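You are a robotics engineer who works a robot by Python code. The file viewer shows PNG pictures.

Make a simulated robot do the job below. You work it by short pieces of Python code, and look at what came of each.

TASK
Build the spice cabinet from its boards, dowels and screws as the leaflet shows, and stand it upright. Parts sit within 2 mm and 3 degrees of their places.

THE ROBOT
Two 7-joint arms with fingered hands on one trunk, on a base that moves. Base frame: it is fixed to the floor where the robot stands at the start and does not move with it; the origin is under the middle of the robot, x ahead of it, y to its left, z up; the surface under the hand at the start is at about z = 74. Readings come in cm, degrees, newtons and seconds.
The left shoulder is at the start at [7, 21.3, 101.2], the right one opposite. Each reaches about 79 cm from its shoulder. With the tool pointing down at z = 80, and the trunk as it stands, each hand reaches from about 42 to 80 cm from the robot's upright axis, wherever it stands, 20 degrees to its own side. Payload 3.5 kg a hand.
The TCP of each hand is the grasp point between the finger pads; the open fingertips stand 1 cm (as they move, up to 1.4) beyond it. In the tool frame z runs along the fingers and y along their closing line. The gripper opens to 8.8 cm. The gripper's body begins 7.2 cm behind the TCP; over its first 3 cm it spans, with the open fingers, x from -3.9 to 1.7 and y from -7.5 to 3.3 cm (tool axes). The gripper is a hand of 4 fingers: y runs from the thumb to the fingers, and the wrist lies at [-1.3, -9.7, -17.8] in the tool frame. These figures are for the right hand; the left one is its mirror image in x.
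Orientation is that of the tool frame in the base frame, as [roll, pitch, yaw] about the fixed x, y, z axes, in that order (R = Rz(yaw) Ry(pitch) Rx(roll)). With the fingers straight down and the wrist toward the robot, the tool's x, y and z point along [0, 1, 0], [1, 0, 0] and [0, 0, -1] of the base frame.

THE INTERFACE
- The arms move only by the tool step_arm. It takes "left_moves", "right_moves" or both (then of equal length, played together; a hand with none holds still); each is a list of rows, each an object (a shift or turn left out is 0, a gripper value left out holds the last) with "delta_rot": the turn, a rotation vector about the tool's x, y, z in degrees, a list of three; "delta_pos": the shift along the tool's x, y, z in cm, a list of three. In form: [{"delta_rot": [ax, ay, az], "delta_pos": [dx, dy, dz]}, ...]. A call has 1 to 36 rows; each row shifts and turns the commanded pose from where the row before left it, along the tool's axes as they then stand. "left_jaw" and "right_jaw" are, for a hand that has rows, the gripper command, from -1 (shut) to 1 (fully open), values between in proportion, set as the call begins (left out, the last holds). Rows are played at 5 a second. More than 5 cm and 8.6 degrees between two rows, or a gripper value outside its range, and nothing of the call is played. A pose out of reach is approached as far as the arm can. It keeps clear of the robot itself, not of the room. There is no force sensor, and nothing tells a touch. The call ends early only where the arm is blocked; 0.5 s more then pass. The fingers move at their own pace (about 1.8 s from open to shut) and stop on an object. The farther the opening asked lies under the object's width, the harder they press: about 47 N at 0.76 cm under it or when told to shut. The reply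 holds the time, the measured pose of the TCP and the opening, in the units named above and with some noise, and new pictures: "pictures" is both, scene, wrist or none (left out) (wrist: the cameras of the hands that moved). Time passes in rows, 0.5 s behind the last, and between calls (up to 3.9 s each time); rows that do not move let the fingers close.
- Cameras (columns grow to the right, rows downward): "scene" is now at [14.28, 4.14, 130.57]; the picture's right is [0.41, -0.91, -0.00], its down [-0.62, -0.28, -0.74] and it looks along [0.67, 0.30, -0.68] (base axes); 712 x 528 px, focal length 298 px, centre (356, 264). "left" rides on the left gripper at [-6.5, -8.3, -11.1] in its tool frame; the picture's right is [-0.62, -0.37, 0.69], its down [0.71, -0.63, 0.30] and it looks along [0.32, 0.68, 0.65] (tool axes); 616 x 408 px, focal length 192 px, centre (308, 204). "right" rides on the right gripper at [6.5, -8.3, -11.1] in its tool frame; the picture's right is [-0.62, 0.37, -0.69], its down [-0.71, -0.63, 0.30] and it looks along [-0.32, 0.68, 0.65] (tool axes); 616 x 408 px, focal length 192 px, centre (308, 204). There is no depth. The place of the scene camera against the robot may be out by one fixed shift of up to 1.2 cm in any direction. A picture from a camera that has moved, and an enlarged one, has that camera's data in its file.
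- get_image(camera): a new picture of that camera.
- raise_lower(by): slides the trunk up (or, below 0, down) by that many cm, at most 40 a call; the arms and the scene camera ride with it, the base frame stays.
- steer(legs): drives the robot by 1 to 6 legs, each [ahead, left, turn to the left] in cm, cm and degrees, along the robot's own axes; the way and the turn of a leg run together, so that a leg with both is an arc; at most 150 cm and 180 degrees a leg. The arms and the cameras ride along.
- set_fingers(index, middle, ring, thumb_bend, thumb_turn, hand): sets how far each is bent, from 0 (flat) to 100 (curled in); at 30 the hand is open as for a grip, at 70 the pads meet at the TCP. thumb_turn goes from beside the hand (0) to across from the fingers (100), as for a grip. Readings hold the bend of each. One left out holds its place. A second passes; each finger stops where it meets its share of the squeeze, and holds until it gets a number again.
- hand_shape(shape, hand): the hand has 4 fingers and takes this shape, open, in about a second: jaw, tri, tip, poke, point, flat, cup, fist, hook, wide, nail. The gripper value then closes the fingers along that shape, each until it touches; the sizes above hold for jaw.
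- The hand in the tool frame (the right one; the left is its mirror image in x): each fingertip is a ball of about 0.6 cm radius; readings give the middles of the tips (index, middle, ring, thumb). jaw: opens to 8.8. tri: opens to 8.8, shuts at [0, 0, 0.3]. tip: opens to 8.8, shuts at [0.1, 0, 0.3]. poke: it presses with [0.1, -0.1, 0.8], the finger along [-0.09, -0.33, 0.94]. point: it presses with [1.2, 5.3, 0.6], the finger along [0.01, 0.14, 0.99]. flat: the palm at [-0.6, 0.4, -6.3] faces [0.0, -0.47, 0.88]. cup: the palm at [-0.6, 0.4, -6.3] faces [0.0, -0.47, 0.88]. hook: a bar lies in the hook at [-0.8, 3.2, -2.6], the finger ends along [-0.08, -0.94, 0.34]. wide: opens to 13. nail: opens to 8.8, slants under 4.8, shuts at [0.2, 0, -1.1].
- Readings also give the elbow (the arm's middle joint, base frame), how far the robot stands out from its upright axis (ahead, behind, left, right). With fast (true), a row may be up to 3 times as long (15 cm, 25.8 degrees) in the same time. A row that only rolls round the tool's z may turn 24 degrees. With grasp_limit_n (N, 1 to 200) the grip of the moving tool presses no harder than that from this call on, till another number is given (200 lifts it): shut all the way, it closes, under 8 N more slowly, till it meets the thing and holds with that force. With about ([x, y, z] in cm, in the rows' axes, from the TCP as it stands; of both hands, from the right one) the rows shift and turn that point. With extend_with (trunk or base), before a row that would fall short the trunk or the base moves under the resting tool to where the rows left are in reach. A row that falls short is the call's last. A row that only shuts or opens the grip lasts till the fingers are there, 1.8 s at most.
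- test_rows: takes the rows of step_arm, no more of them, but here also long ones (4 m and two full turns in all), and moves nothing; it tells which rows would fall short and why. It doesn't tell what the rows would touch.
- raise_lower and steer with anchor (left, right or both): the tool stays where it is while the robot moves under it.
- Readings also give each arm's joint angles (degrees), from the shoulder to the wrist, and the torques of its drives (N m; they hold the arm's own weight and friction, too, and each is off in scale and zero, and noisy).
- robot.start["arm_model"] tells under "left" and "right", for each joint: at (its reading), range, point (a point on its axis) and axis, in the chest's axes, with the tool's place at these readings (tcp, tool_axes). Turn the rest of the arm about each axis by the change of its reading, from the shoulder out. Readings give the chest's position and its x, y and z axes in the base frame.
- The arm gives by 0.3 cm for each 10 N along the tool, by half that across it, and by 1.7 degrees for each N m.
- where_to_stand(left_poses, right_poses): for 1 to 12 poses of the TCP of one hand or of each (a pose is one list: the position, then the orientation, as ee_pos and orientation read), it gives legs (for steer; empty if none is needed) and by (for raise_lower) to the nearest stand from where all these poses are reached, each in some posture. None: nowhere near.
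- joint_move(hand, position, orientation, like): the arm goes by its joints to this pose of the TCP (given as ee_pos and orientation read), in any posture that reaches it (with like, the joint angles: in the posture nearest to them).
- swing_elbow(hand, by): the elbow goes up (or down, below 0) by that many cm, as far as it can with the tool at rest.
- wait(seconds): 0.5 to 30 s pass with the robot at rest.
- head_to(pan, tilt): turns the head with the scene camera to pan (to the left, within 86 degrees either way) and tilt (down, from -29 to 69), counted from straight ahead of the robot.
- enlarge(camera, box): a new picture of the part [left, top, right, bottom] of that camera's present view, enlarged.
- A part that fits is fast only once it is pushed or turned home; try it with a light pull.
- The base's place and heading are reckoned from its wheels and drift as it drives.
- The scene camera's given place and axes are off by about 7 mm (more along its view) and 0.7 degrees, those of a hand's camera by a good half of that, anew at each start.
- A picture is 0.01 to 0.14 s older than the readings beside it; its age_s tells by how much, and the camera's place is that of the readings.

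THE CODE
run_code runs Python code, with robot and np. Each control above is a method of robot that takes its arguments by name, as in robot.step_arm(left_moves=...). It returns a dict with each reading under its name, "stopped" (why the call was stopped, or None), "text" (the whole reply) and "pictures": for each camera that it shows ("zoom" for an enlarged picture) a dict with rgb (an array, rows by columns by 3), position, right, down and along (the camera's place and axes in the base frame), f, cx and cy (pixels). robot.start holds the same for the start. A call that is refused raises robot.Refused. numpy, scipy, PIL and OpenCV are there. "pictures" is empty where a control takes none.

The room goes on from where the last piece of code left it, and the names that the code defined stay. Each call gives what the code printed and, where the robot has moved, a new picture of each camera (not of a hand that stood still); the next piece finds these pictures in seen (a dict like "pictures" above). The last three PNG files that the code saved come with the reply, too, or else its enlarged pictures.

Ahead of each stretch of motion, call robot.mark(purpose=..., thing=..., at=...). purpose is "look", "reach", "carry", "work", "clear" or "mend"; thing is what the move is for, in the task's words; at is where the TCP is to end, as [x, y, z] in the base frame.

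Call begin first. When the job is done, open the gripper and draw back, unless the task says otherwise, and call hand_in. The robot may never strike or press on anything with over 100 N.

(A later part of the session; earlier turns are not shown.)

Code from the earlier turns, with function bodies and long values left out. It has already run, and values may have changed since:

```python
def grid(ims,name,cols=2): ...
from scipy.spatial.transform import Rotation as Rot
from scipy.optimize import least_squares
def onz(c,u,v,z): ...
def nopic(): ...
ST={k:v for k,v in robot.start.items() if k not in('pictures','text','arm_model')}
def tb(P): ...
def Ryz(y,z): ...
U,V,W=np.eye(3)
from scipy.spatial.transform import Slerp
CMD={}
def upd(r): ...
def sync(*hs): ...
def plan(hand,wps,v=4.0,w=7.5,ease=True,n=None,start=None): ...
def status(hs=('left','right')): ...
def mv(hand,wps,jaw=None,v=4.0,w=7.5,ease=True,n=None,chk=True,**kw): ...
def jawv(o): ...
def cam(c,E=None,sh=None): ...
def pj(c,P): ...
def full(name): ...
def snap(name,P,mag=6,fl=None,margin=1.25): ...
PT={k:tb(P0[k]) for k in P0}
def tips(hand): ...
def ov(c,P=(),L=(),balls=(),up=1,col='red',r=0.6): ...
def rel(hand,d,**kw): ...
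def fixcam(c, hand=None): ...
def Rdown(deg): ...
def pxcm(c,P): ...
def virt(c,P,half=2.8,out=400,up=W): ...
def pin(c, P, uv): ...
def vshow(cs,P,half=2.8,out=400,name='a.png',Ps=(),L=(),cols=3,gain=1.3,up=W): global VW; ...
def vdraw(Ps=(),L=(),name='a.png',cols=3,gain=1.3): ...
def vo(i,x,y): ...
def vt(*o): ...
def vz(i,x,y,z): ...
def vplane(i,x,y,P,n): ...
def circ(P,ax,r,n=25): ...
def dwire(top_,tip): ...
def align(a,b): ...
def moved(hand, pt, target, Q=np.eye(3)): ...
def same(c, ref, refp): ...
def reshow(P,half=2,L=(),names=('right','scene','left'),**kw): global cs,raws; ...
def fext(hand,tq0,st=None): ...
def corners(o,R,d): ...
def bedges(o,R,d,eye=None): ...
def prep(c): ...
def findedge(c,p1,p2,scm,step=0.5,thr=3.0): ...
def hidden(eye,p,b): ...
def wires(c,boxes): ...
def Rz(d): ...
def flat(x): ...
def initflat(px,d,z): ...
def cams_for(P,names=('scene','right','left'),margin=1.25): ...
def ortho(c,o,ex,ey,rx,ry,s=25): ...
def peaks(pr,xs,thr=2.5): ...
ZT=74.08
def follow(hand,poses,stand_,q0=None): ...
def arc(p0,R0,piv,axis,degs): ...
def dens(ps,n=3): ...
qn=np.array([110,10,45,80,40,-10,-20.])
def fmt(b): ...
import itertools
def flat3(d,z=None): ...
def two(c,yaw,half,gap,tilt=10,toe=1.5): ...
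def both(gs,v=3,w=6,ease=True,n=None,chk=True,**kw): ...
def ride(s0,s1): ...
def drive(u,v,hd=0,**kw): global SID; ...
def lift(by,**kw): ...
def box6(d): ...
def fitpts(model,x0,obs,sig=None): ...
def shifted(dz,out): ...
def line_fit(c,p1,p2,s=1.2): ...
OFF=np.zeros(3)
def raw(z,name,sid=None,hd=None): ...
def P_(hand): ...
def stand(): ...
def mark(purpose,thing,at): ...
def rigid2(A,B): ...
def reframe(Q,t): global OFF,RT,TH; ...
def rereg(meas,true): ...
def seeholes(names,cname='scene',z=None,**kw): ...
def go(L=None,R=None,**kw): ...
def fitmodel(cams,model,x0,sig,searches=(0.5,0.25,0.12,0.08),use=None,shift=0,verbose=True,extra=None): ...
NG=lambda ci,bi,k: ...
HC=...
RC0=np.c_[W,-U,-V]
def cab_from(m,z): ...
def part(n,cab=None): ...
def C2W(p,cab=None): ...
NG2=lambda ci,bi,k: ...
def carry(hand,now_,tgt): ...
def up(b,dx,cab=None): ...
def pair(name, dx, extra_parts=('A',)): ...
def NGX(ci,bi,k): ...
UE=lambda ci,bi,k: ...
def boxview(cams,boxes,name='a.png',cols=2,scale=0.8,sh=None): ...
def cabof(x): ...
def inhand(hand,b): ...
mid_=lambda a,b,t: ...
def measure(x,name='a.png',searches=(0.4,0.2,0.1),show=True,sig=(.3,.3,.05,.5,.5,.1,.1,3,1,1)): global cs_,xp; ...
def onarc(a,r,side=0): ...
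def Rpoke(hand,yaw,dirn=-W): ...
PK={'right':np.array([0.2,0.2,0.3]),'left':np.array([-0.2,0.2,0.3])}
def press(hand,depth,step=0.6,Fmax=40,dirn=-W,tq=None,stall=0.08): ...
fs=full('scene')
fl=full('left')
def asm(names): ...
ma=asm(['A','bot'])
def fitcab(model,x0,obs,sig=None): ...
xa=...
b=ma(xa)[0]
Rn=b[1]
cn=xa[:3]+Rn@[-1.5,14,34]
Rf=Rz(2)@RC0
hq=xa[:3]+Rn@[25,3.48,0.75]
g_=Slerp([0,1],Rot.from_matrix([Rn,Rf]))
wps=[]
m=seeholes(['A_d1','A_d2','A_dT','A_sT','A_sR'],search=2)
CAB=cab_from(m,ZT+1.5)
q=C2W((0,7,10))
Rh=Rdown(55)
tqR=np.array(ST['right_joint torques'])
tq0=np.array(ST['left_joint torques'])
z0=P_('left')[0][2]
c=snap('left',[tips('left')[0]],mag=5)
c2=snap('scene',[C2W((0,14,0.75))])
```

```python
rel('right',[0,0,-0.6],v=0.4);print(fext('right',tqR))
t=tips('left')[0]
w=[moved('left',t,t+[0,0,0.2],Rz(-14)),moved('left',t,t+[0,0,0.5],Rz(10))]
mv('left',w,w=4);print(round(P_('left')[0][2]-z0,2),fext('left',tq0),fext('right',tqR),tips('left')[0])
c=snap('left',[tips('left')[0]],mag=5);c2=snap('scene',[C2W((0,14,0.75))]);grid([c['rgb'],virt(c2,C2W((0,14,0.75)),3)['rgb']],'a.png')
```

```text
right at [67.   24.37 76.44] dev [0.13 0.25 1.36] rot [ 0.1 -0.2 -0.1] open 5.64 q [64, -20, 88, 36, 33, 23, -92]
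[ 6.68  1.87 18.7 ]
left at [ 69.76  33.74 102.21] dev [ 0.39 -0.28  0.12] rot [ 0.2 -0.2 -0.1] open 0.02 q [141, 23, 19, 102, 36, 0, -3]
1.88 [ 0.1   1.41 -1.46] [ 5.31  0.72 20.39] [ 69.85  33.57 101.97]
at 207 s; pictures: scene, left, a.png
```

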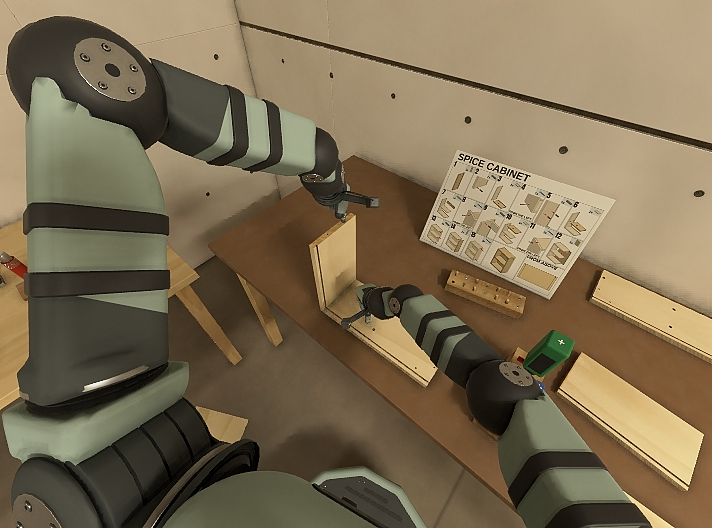

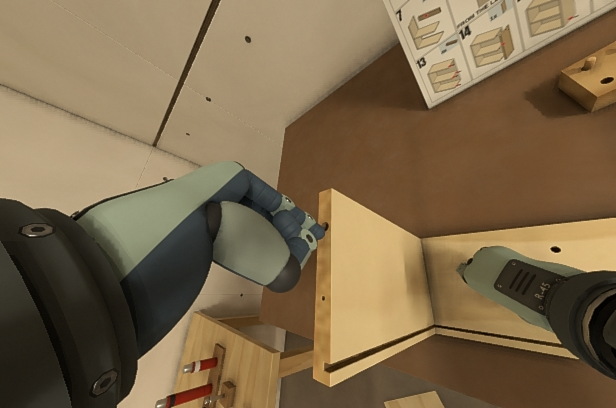

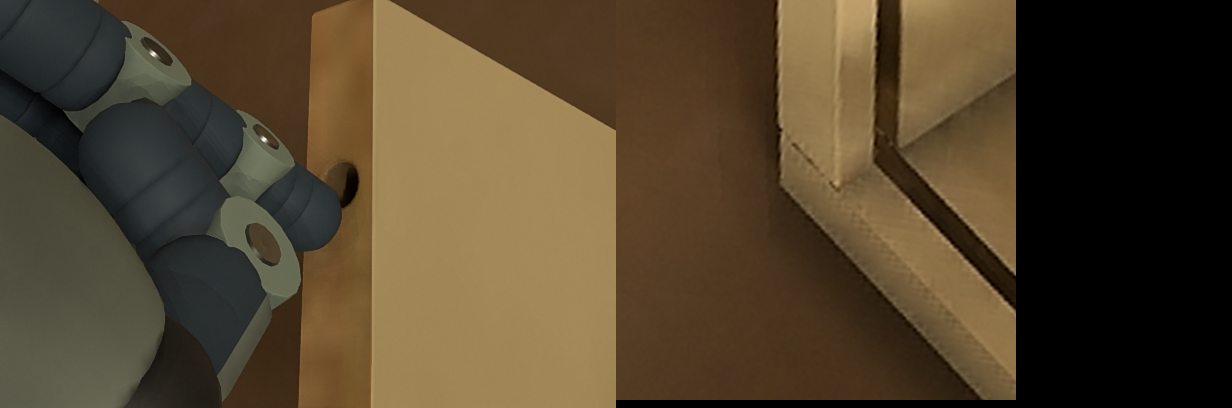

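```python
print(tb(ST['right_elbow'])+OFF)
def rob(p,yaw=0,st=None):
    st=st or stand();return (np.array([st[0],st[1],0])+Rz(st[2])@np.array(p,float),Rdown(st[2]+yaw))
mark('clear','bottom board',rob([50,22,110])[0])
L=plan('left',[CMD['left'][0]+[0,0,5],rob([52,24,110],-10)]);R=plan('right',[CMD['right'][0]+[0,-1,6],([68,10,100],Rdown(45)),rob([52,-14,110],15)])
go(L,R)
def Rtilt(dirdeg,tau):
    # index on the near side scooping along dirdeg; tau=0 straight down, tau=90 thumb on top
    d=Rz(dirdeg)@U;t=np.radians(tau);return Ryz(-d*np.cos(t)-W*np.sin(t),d*np.sin(t)-W*np.cos(t))
out=[]
E_=np.array([12.5,48.2,1.0])
for hd_,dist,be,sz in itertools.product((55,70,85),(42,50),(-25,-11),(44,52)):
    su,sv=(E_-dist*(Rz(hd_+be)@U))[:2];st=(round(su,1),round(sv,1),hd_,sz);d=Rz(118)@U
    ps=dens([(E_+[0,0,10],Rdown(hd_-20)),(E_+[0,0,6],Rdown(hd_-80)),(E_-3*d,Rtilt(118,12)),(E_+3*d+[0,0,4],Rtilt(118,55)),(E_+16*d+[0,0,24],Rtilt(118,15))],3)
    b=follow('right',ps,st,np.array([110,10,45,80,30,-10,0.]))
    b2=follow('left',[(np.array([-6,63,1.]),Rdown(hd_))],st,qn);out.append((min(b[0],b2[0]),st,fmt(b),b2[0]))
for r in sorted(out,key=lambda a:-a[0])[:6]: print(r)
nopic()
```

```text
[ 53.38  -8.54 106.48]
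left at [ 65.85  27.98 110.08] dev [ 0.46 -0.32  0.08] rot [ 0.2  0.2 -0.3] open 0.02 q [159, 32, 20, 112, 28, -11, -30]
right at [ 75.03  -8.42 109.96] dev [-0.06  0.02 -0.04] rot [-0.4 -0.2  0.1] open 6.06 q [124, 40, 80, 109, 71, 2, -34]
(np.float64(9.1), (np.float64(-8.5), np.float64(11.8), 85, 52), '9.1 q [110, -14, 29, 58, 63, -62, 120] el [8, 45, 59]', np.float64(21.3))
(np.float64(8.2), (np.float64(-23.9), np.float64(27.2), 55, 52), '8.2 q [117, -15, 43, 80, 65, -44, 110] el [5, 47, 63]', np.float64(27.6))
(np.float64(8.0), (np.float64(-17.2), np.float64(18.5), 70, 52), '8.0 q [113, -15, 36, 68, 64, -53, 114] el [6, 46, 61]', np.float64(26.4))
(np.float64(7.6), (np.float64(-23.9), np.float64(27.2), 55, 44), '7.6 q [130, -15, 43, 82, 64, -56, 108] el [3, 45, 60]', np.float64(25.7))
(np.float64(7.0), (np.float64(-8.5), np.float64(11.8), 85, 44), '7.0 q [122, -16, 24, 62, 61, -73, 119] el [7, 43, 57]', np.float64(24.1))
(np.float64(6.4), (np.float64(-17.2), np.float64(18.5), 70, 44), '6.4 q [126, -17, 33, 71, 62, -65, 113] el [4, 43, 58]', np.float64(27.8))
at 211 s; pictures: scene, right, left, n.png
```

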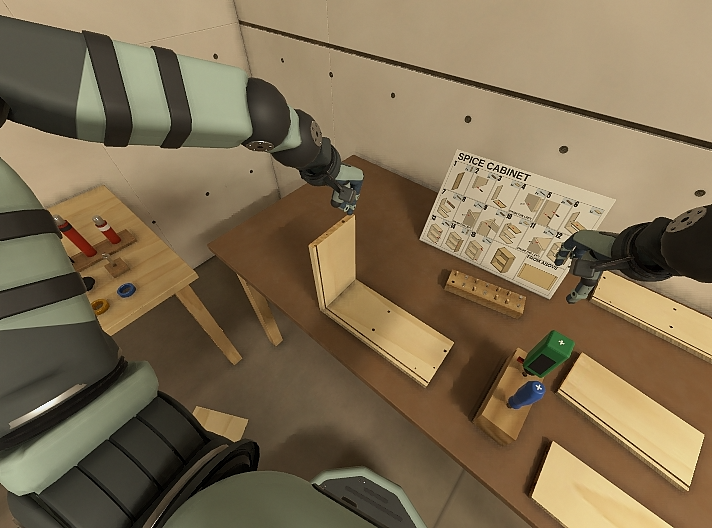

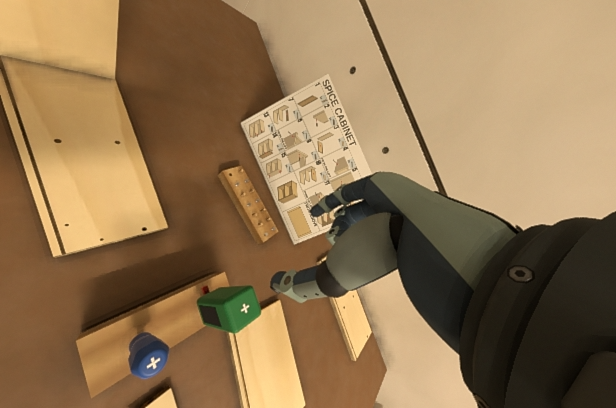

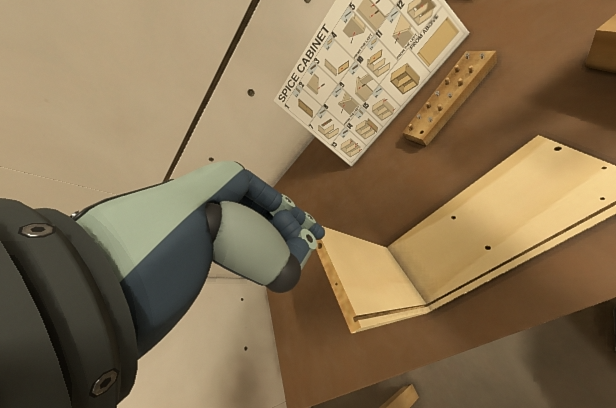

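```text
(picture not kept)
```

```python
mark('mend','back panel',[12.5,48.2,1])
drive(-10.5,8.4,92)
upd(robot.head_to(pan=-18,tilt=58))
fs=full('scene');print([onz(cam(fs),*p,0.3) for p in ((356,264),)])
nopic()
```

```text
stand [-10.6    9.13  90.29 118.19] None
[array([ 19.47, 107.85,   0.3 ])]
at 217 s; pictures: scene, right, left, n.png
```

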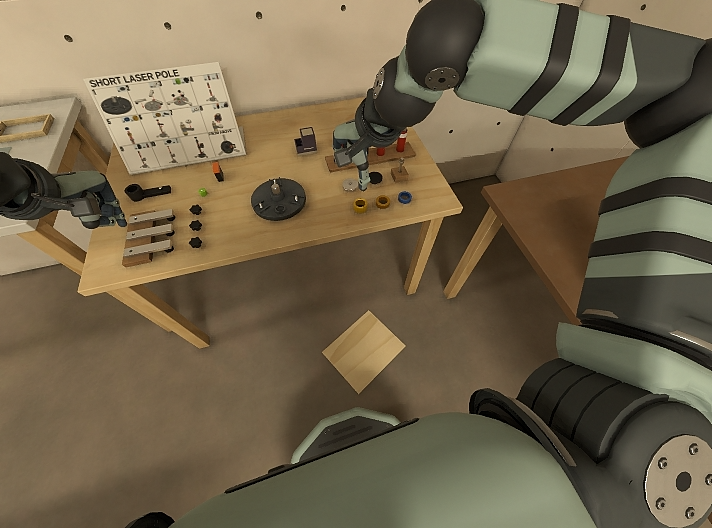

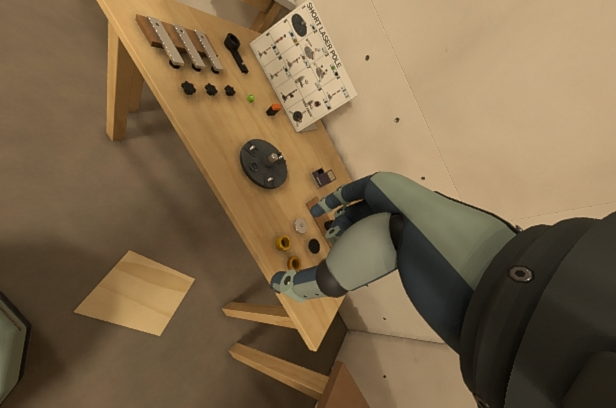

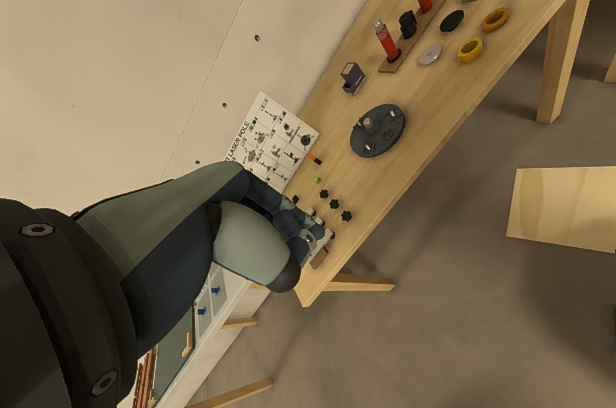

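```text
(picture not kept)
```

```python
def el(hd): return tb(ST[hd+'_elbow'])+OFF
print('bench',onz(cam(fs),462,208,70.6),onz(cam(fs),79,291,70.6),'table',onz(cam(fs),483,188,ZT),onz(cam(fs),578,318,ZT))
print(P_('left')[0],P_('right')[0],el('left'),el('right'))
Q=np.array([onz(cam(fs),*p,0.3) for p in((369,310),(406,345),(360,394),(322,352))]);print(Q,[np.linalg.norm(Q[i]-Q[i-1]).round(1) for i in range(4)])
bv=min(onz(cam(fs),462,208,70.6)[1],onz(cam(fs),79,291,70.6)[1]);tu=min(onz(cam(fs),483,188,ZT)[0],onz(cam(fs),578,318,ZT)[0])
assert max(P_('left')[0][1],P_('right')[0][1])+10<bv and el('right')[0]+11<tu
lift(-40);lift(-27);status();nopic()
```

```text
bench [47.27 76.29 70.6 ] [-71.2   81.05  70.6 ] table [55.86 79.69 74.08] [54.87 31.06 74.08]
[-34.17  60.81 110.03] [  3.2   60.67 110.08] [-46.67  27.85 140.88] [ 27.36  36.52 131.56]
[[ 17.38  78.56   0.3 ]
 [ 28.75  55.48   0.3 ]
 [  0.23  41.03   0.3 ]
 [-11.57  64.66   0.3 ]] [np.float64(32.1), np.float64(25.7), np.float64(32.0), np.float64(26.4)]
stand [-10.6    9.13  90.29  78.21] None
stand [-10.6    9.13  90.29  51.16] None
left at [-34.2   60.92  43.03] dev [ 0.67 -0.09  0.01] rot [-0.2  0.2 -0.4] open 0.02 q [159, 31, 20, 112, 28, -11, -30]
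right at [ 3.14 60.67 42.92] dev [ 0.01 -0.53 -0.1 ] rot [ 0.1 -0.4 -0.1] open 6.06 q [124, 40, 79, 109, 71, 2, -34]
at 226 s; pictures: scene, right, left, n.png
```

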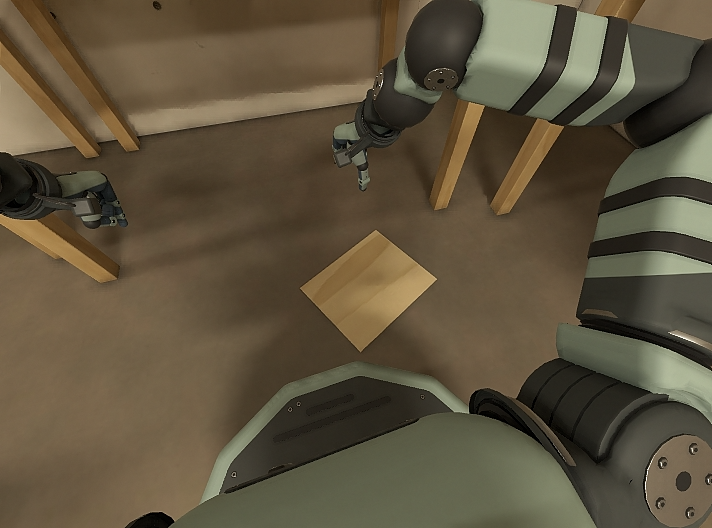

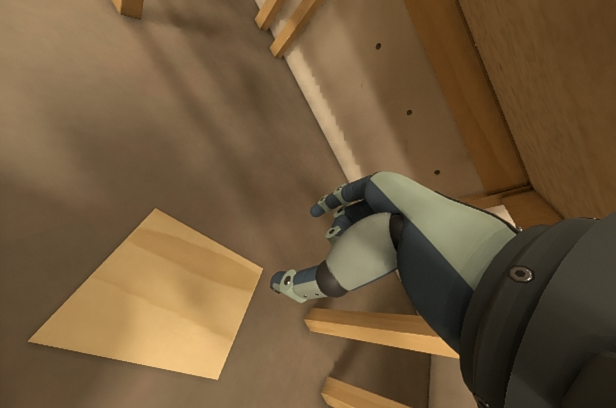

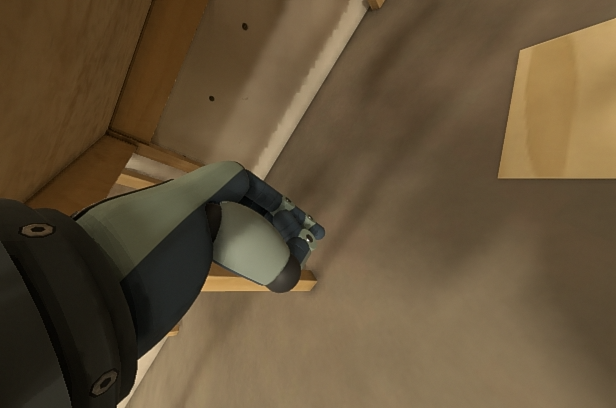

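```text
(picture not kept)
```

```python
sync();mK=flat3((26.1,32.1,0.3),0.0);x0=np.r_[Q.mean(0)[:2],116.5]
c=snap('scene',corners(*mK(x0)[0]));xK=fitmodel([c],mK,x0,[1,1,2],searches=(1.2,0.6,0.25,0.1))
oK,RKp,dK=mK(xK)[0];dd=RKp[:,0];E_=oK+RKp@[0,16.05,0];Pl=oK+RKp@[24,26,0.3];print(E_,Pl)
upd(robot.hand_shape(shape='nail',hand='right'))
Rl=Rpoke('left',80);Rw=Rtilt(xK[2],11)
L=plan('left',[(Pl+[-6,-3,14],Rl),Pl+[0,0,3]-Rl@PK['left']])
R=plan('right',[(E_+[0,6,24],Rdown(50)),(E_+[0,2,12],Rdown(-10)),(E_+[0,0,3]+1.0*dd,Rw)])
go(L,R,rj=jawv(4.5));upd(robot.wait(seconds=0.5));print(ST['right_fingertips'],ST['right_bend'],tips('right')[[0,3]],el('right'),el('left'))
t=tips('right')[0];raws=[snap('right',[t],mag=4),snap('scene',[t]),snap('left',[t])];vshow(raws,t+[0,0,-1],half=5,L=[np.array([oK+[0,0,.3],oK+RKp@[0,32,.3]])]);
```

```text
fit [  8.69  60.01 115.97] n 324 inl 215 edges 9 sd [0.01 0.02 0.04] shift 
[14.4  48.28  0.  ] [-5.05 65.5   0.3 ]
left at [-5.4 65.2  3.3] dev [-0.08 -0.06 -0.2 ] rot [ 0.1  0.1 -0. ] open 0.02 q [77, -14, 26, 62, 14, 43, -11]
right at [14.01 49.19  3.06] dev [0.05 0.01 0.06] rot [-0.1 -0.   0.3] open 4.47 q [84, 18, 42, 75, 62, -20, 121]
[[0.06, 2.79, -1.14], [-0.72, -0.36, -3.99], [-2.09, -0.58, -4.66], [0.01, -2.85, -1.14]] [57.0, 93.0, 95.0, 38.0, 100.0] [[15.21 46.65  3.71]
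 [12.75 51.61  4.78]] [17.76 44.06 45.57] [-23.52  42.6   42.06]
at 233 s; pictures: scene, right, left, a.png
```

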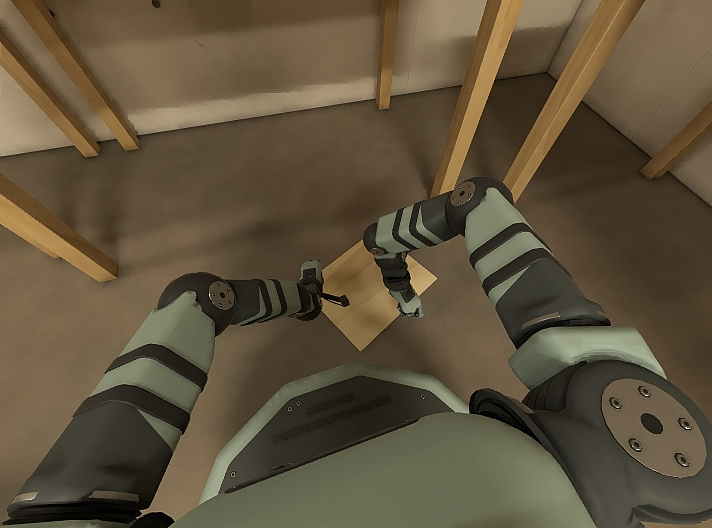

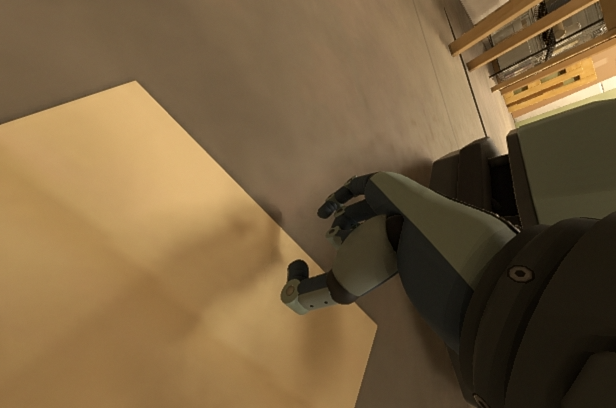

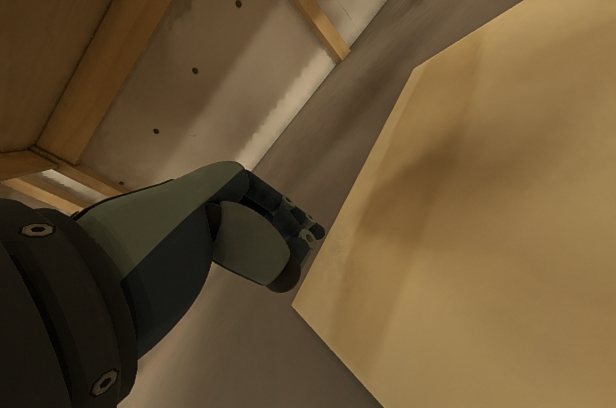

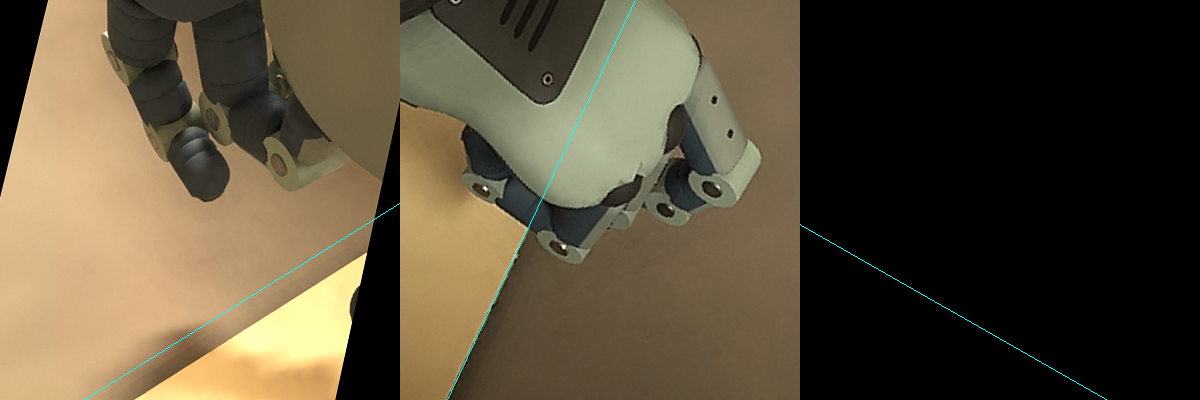

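```python
def touch(hand,free,Fmin,step=0.35,maxn=8,dirn=-W):
    rel(hand,dirn*free,v=1.2,quiet=True);tq=np.array(ST[hand+'_joint torques'])
    for i in range(maxn):
        rel(hand,dirn*step,n=1,quiet=True);F=fext(hand,tq)
        if -F@dirn>Fmin: break
    print(hand,i,'F',F,'tip',tips(hand)[0]);return tq
tqL=touch('left',2.1,9);tqR=touch('right',2.6,3.5,step=0.3)
t=tips('right')[0];raws=[snap('right',[t],mag=4),snap('scene',[t]),snap('left',[tips('left')[0]],mag=4)];vshow(raws,[t,t,tips('left')[0]],half=4);print(ST['right_fingertips'])
```

```text
left 1 F [-1.11 -3.4   9.72] tip [-5.08 65.43  0.78]
right 2 F [ 0.3  -1.4   7.99] tip [15.44 46.75  0.68]
[[0.13, 2.7, -1.21], [-0.72, -0.36, -3.99], [-2.09, -0.58, -4.66], [0.01, -2.85, -1.14]]
at 238 s; pictures: scene, right, left, a.png
```

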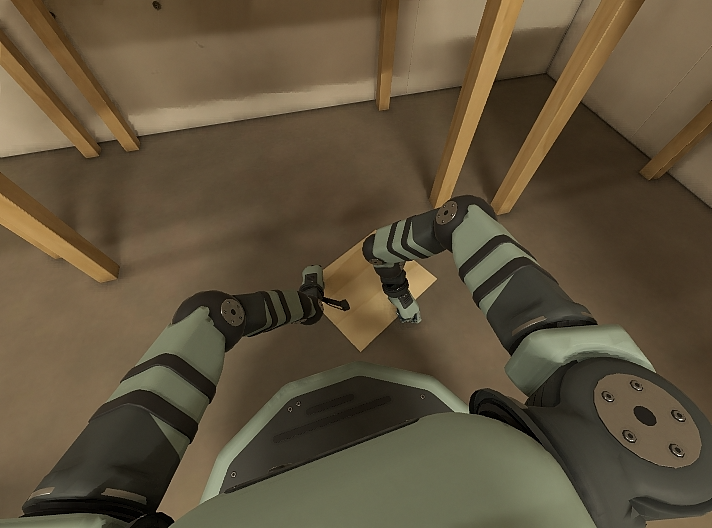

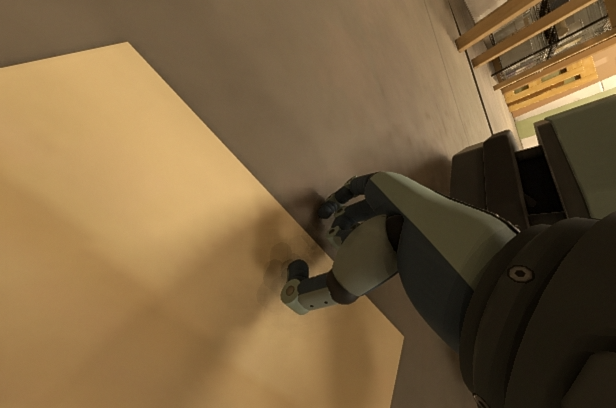

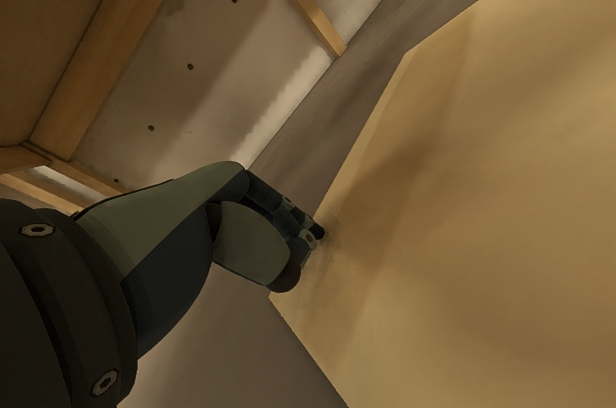

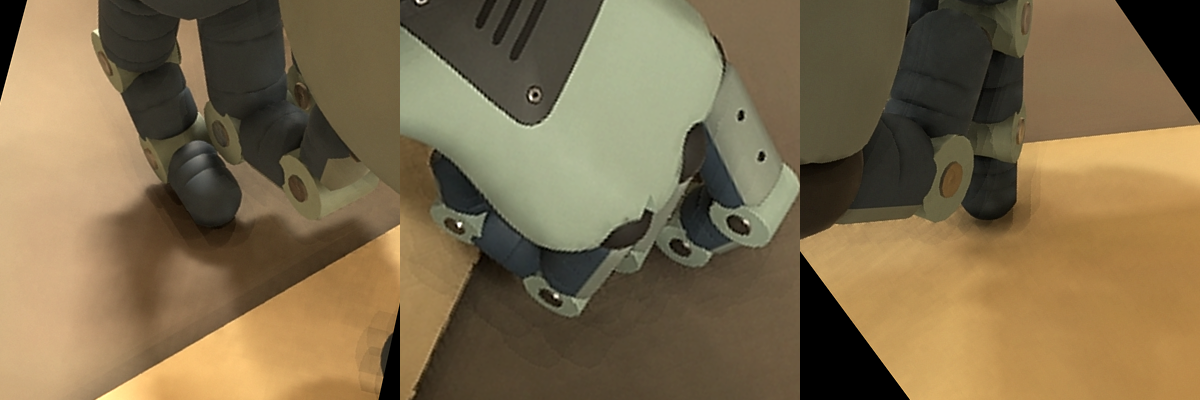

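```python
e1=vz(0,100,398,0.3);e2=vz(0,398,230,0.3);print((e1-t)@dd,(e2-t)@dd)
gap=(e1-t)@dd
mv('right',[CMD['right'][0]+[0,0,0.12]+dd*0.5,CMD['right'][0]+[0,0,0.12]+dd*(gap+0.5)],v=0.5);print(fext('right',tqR),fext('left',tqL),ST['right_fingertips'][0])
t=tips('right')[0];raws=[snap('right',[t],mag=4),snap('scene',[t]),snap('left',[tips('left')[0]],mag=4)];vshow(raws,[t,t,tips('left')[0]],half=4);
```

```text
2.534798064760018 2.6506038695198737
right at [12.96 51.5   0.04] dev [ 0.33 -0.41  0.42] rot [-1.  -0.6 -0.3] open 4.54 q [77, 9, 38, 56, 61, -29, 116]
[  4.38 -10.42   8.22] [-1.42 -1.61  7.44] [-0.05, 2.87, -1.07]
at 240 s; pictures: scene, right, a.png
```

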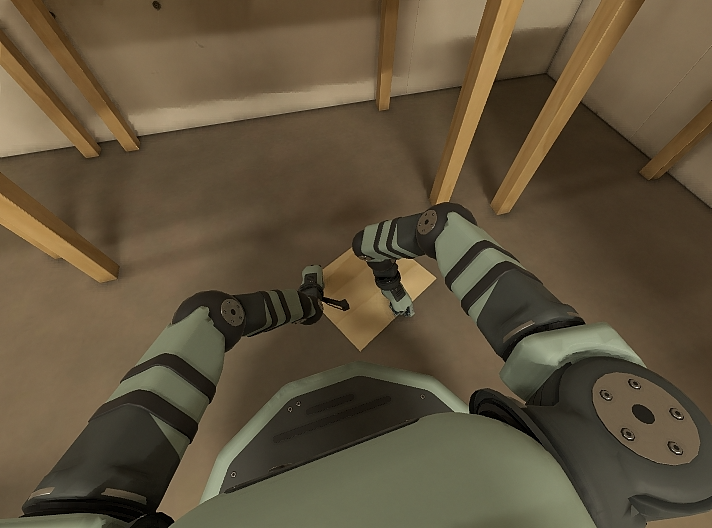

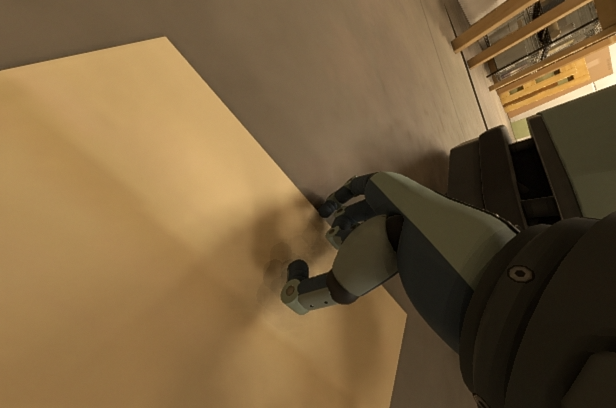

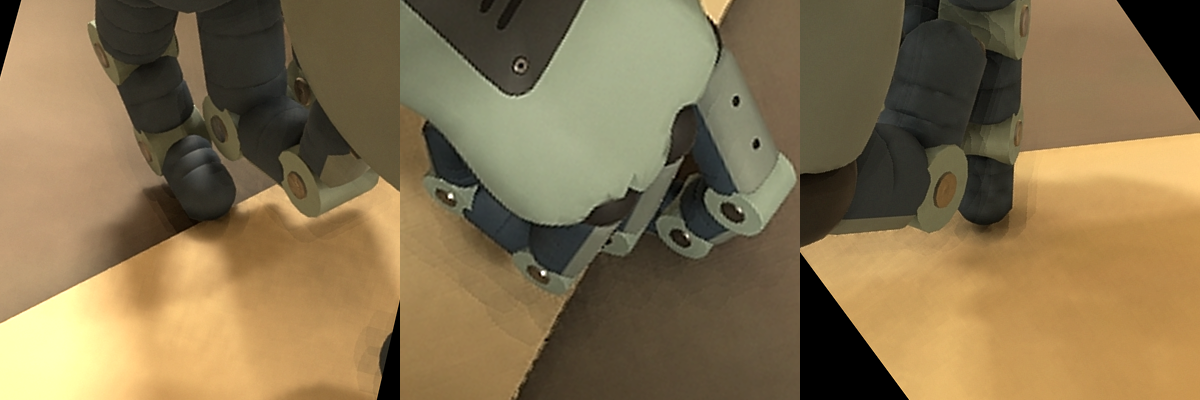

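```python
rel('right',np.array([0,0,1.3])+dd*0.05,v=0.3);print(fext('right',tqR),fext('left',tqL),ST['right_fingertips'][0],tips('right')[0])
t=tips('right')[0];raws=[snap('right',[t],mag=4),snap('scene',[t]),snap('left',[tips('left')[0]],mag=4)];vshow(raws,[t,t,tips('left')[0]],half=4);
```

```text
right at [12.6  52.04  1.03] dev [-0.01  0.08  0.11] rot [-0.2  0.1 -0.2] open 4.45 q [79, 10, 39, 59, 61, -28, 117]
[-0.47 -0.56  0.31] [-2.2  -2.79 10.34] [-0.02, 2.81, -1.09] [13.88 49.36  1.57]
at 242 s; pictures: scene, right, a.png
```

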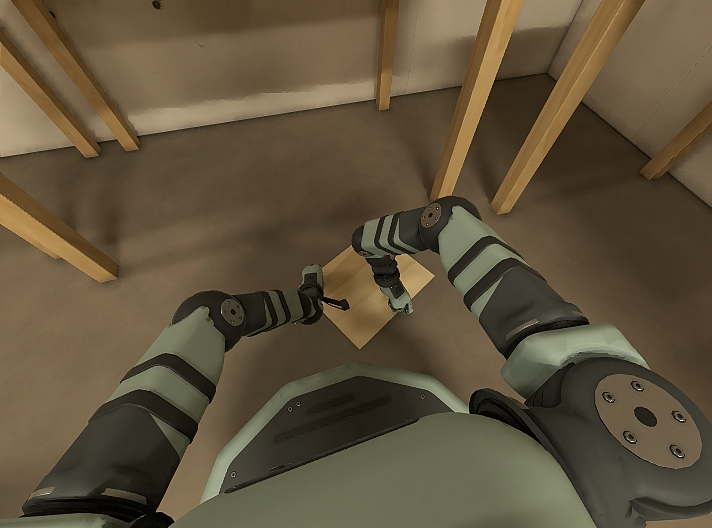

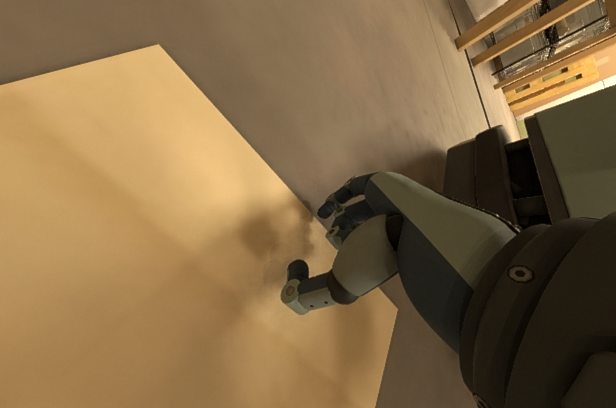

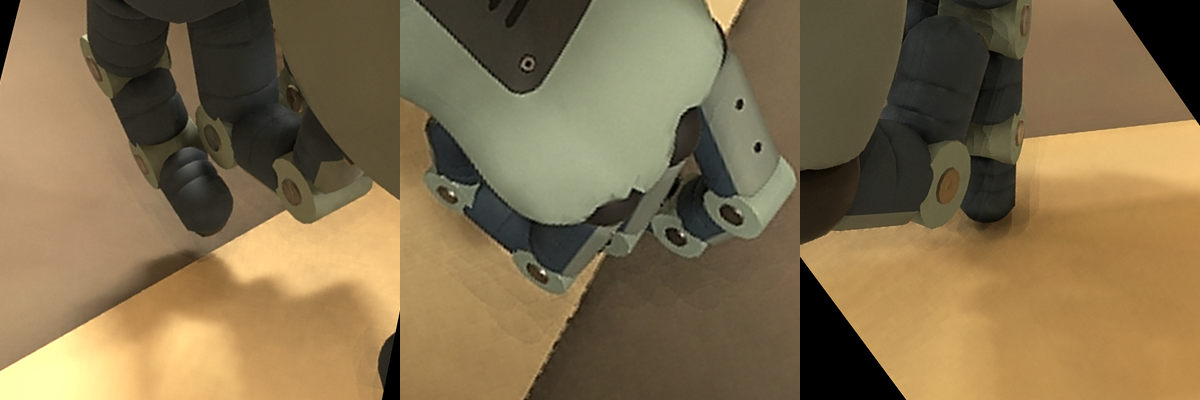

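```python
t=tips('right')[0]
upd(robot.set_fingers(thumb_bend=5,hand='right'));print(ST['right_fingertips'],ST['right_bend'])
rel('left',[0,0,-0.45],v=0.4,quiet=True)
Q_=Rtilt(xK[2],-2)@CMD['right'][1].T
mv('right',[moved('right',t,t-dd*1.2+[0,0,0.1],Q_)],v=0.8,w=4)
tqR=touch('right',0.5,3.5,step=0.25);print(tips('right'))
t=tips('right')[0];raws=[snap('right',[t],mag=6),snap('scene',[t])];vshow(raws,t,half=2.5,gain=1.8);
```

```text
[[-0.02, 2.81, -1.09], [-0.72, -0.36, -3.99], [-2.09, -0.58, -4.66], [-0.58, -3.72, -0.69]] [57.0, 93.0, 95.0, 38.0, 100.0]
right at [13.17 51.05  0.81] dev [-0.05  0.36  0.44] rot [ 0.6  0.2 -0.2] open 5.95 q [70, -6, 14, 33, 63, -59, 110]
right 0 F [0.58 0.2  5.6 ] tip [14.53 48.97  1.66]
[[14.53 48.97  1.66]
 [12.53 51.53  4.56]
 [11.2  51.14  5.23]
 [10.2  54.65  1.11]]
at 247 s; pictures: scene, right, a.png
```

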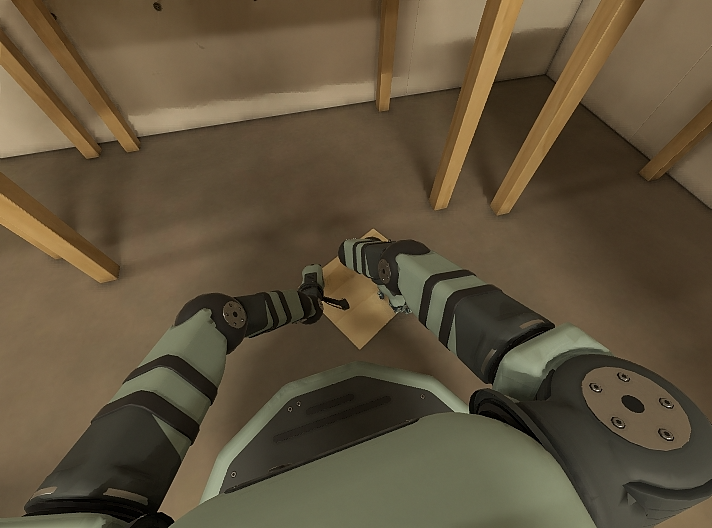

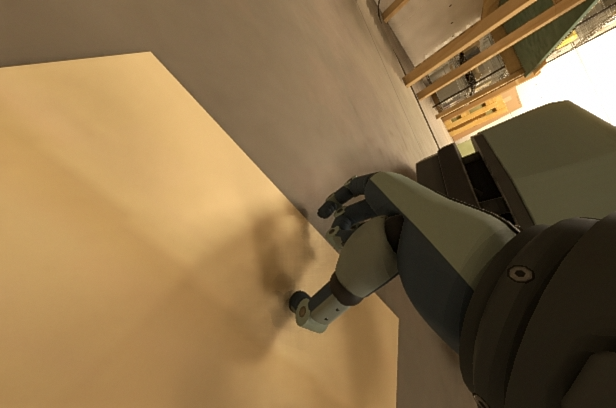

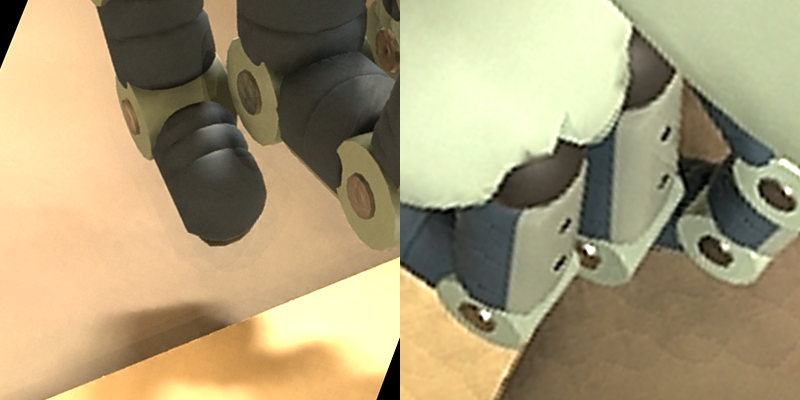

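```python
rel('right',[0,0,1.8],v=1,quiet=True)
upd(robot.set_fingers(thumb_bend=0,hand='right'));upd(robot.wait(seconds=0.8));print(ST['right_fingertips'],ST['right_bend'],tips('right')[:,2]);nopic()
```

```text
[[-0.02, 2.81, -1.09], [-0.72, -0.36, -3.99], [-2.09, -0.58, -4.66], [-1.88, -5.25, -0.55]] [57.0, 93.0, 95.0, 0.0, 100.0] [2.69 5.49 6.15 1.89]
at 251 s; pictures: scene, right, n.png
```

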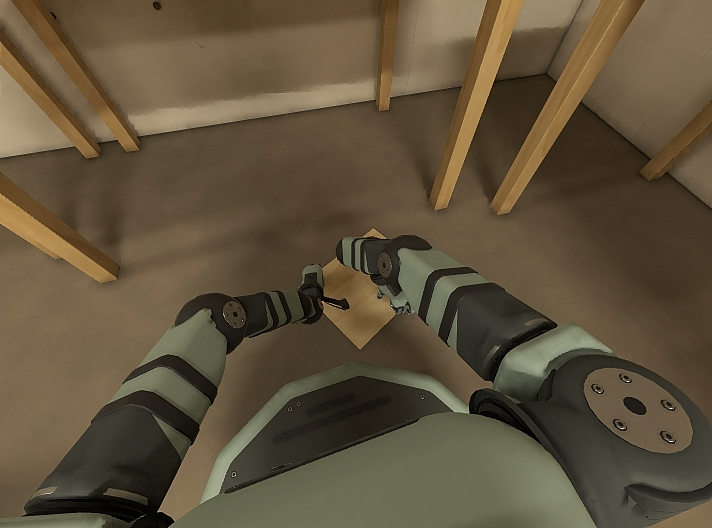

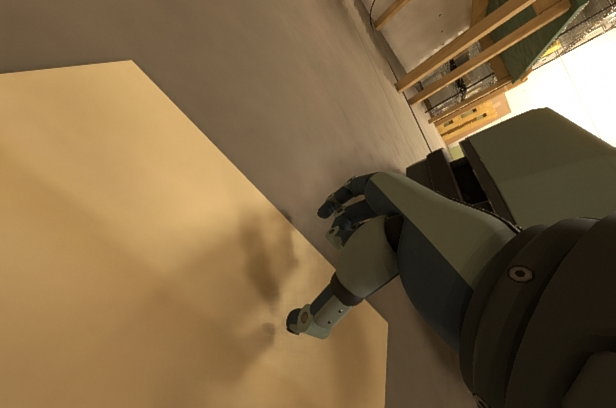

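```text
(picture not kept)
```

```python
upd(robot.set_fingers(thumb_turn=35,hand='right'));upd(robot.wait(seconds=0.5));print(ST['right_fingertips'],ST['right_bend'],tips('right')[:,2])
tz=tips('right')[:,2];assert tz[3]>tz[0]+1.0
rel('right',-dd*0.5,quiet=True)
tqR=touch('right',tz[0]-1.25,3.5,step=0.25)
t=tips('right')[0];raws=[snap('right',[t],mag=6),snap('scene',[t])];vshow(raws,t,half=2.5,gain=1.8);
```

```text
[[-0.02, 2.81, -1.09], [-0.72, -0.36, -3.99], [-2.09, -0.58, -4.66], [-1.41, -6.08, -0.58]] [57.0, 93.0, 95.0, 3.0, 100.0] [2.69 5.49 6.15 1.89]
Traceback (most recent call last):
  File "code99", line 3, in <module>
    tz=tips('right')[:,2];assert tz[3]>tz[0]+1.0
                                 ^^^^^^^^^^^^^^^
AssertionError
at 253 s; pictures: scene, right
```

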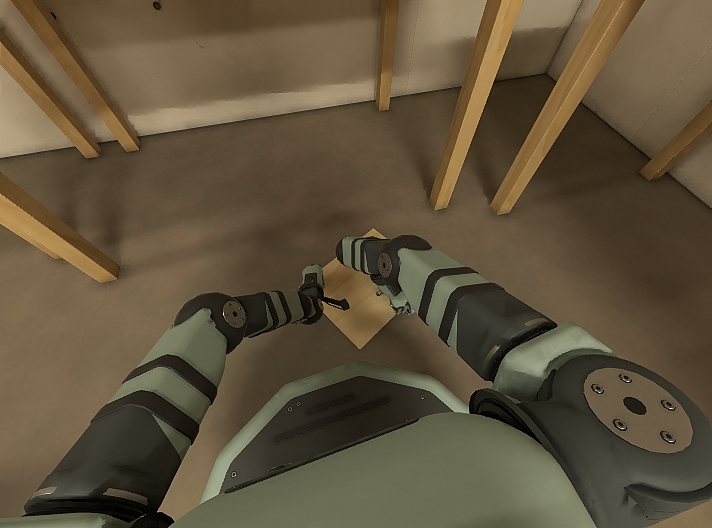

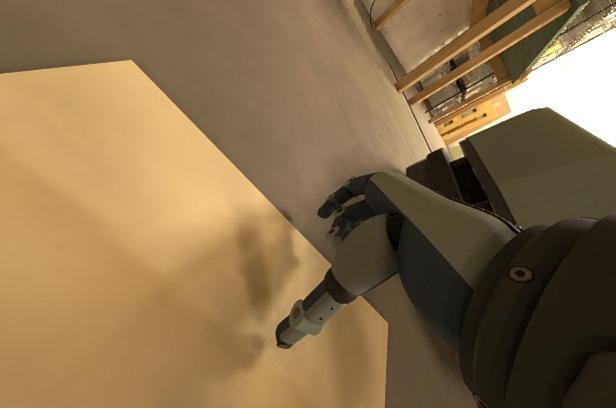

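```python
for i in range(3):
    upd(robot.wait(seconds=1));print(ST['right_fingertips'][3],ST['right_bend'],tips('right')[:,2])
nopic()
```

```text
[-0.99, -6.19, -0.44] [57.0, 93.0, 95.0, 6.0, 100.0] [2.69 5.49 6.15 1.75]
[-0.3, -6.4, -0.61] [57.0, 93.0, 95.0, 0.0, 100.0] [2.68 5.48 6.14 1.9 ]
[0.28, -6.32, -0.5] [57.0, 93.0, 95.0, 5.0, 94.0] [2.69 5.49 6.15 1.8 ]
at 256 s; pictures: scene, n.png
```

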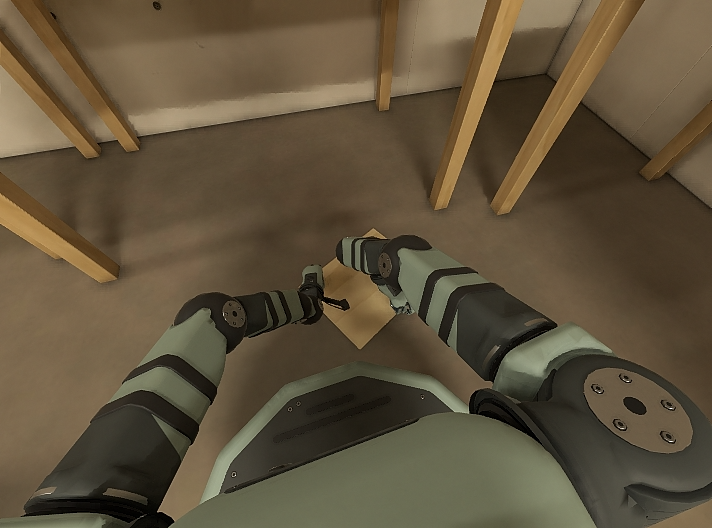

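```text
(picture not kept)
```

```python
import time,inspect
status()
print(stand())
```

```text
left at [-5.31 65.6   1.08] dev [0.01 0.34 0.83] rot [ 0.6 -0.   0. ] open 0.02 q [70, -15, 24, 52, 10, 40, -15]
right at [13.27 50.66  1.51] dev [ 0.04 -0.03  0.09] rot [ 0.   0.1 -0.2] open 7.78 q [70, -5, 18, 34, 68, -56, 107]
(np.float64(-10.599259461590753), np.float64(9.133267699661207), np.float64(90.29390443637887), 51.24)
at 256 s; pictures: none, as the robot has not moved
```

```python
from PIL import Image
for n in ['scene','right','left']:
    r=robot.get_image(camera=n)
    Image.fromarray(r['pictures'][n]['rgb']).resize((r['pictures'][n]['rgb'].shape[1]*2,r['pictures'][n]['rgb'].shape[0]*2),Image.LANCZOS).save(n+'.png')
print(r['text'])
print(ST)
```

```text
taken
{'stopped': None, 'time_s': 255.6, 'left_ee_pos': [-27.4, 59.93, 1.08], 'left_orientation': [160.1, 5.1, -171.0], 'left_opening': 0.02, 'left_shape': 'poke', 'left_bend': [75.0, 93.0, 95.0, 100.0, 100.0], 'left_fingertips': [[-0.29, -0.73, -0.14], [0.83, -0.3, -3.95], [2.16, -0.64, -4.59], [-0.44, -0.37, -3.45]], 'left_joint angles': [70.0, -15.0, 24.3, 52.0, 10.2, 40.4, -15.4], 'left_joint torques': [6.74, -2.56, 0.54, 0.99, 0.47, -1.37, -0.09], 'left_elbow': [-35.96, 31.03, 38.99], 'right_ee_pos': [-4.85, 52.21, 1.51], 'right_orientation': [178.1, 0.1, 45.7], 'right_opening': 7.78, 'right_shape': 'fingers', 'right_bend': [57.0, 93.0, 95.0, 5.0, 94.0], 'right_fingertips': [[-0.02, 2.81, -1.09], [-0.72, -0.36, -3.99], [-2.09, -0.58, -4.66], [0.28, -6.32, -0.5]], 'right_joint angles': [70.5, -5.4, 17.8, 34.0, 68.3, -56.3, 106.6], 'right_joint torques': [14.27, -1.14, 0.07, -1.81, 0.82, -0.15, 0.27], 'right_elbow': [-8.05, 42.4, 38.95], 'trunk travel left (down, up)': [-7.5, 76.5], 'robot x, y, heading':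 [-13.15, 5.04, 110.2], 'stands out': [59.7, 26.5, 27.8, 27.2], 'chest position': [-13.05, 4.79, 51.24], 'chest axes': [[-0.3435, 0.9392, -0.0018], [-0.9392, -0.3435, 0.0004], [-0.0003, 0.0018, 1.0]], 'head pan, tilt': [-17.9, 58.0], "right joints allow a turn about the tool's z of": [80.0, -270.0], "left joints allow a turn about the tool's z of": [60.0, -30.0], 'cut short': 'leg 1'}
at 256 s; pictures: scene.png, right.png, left.png
```

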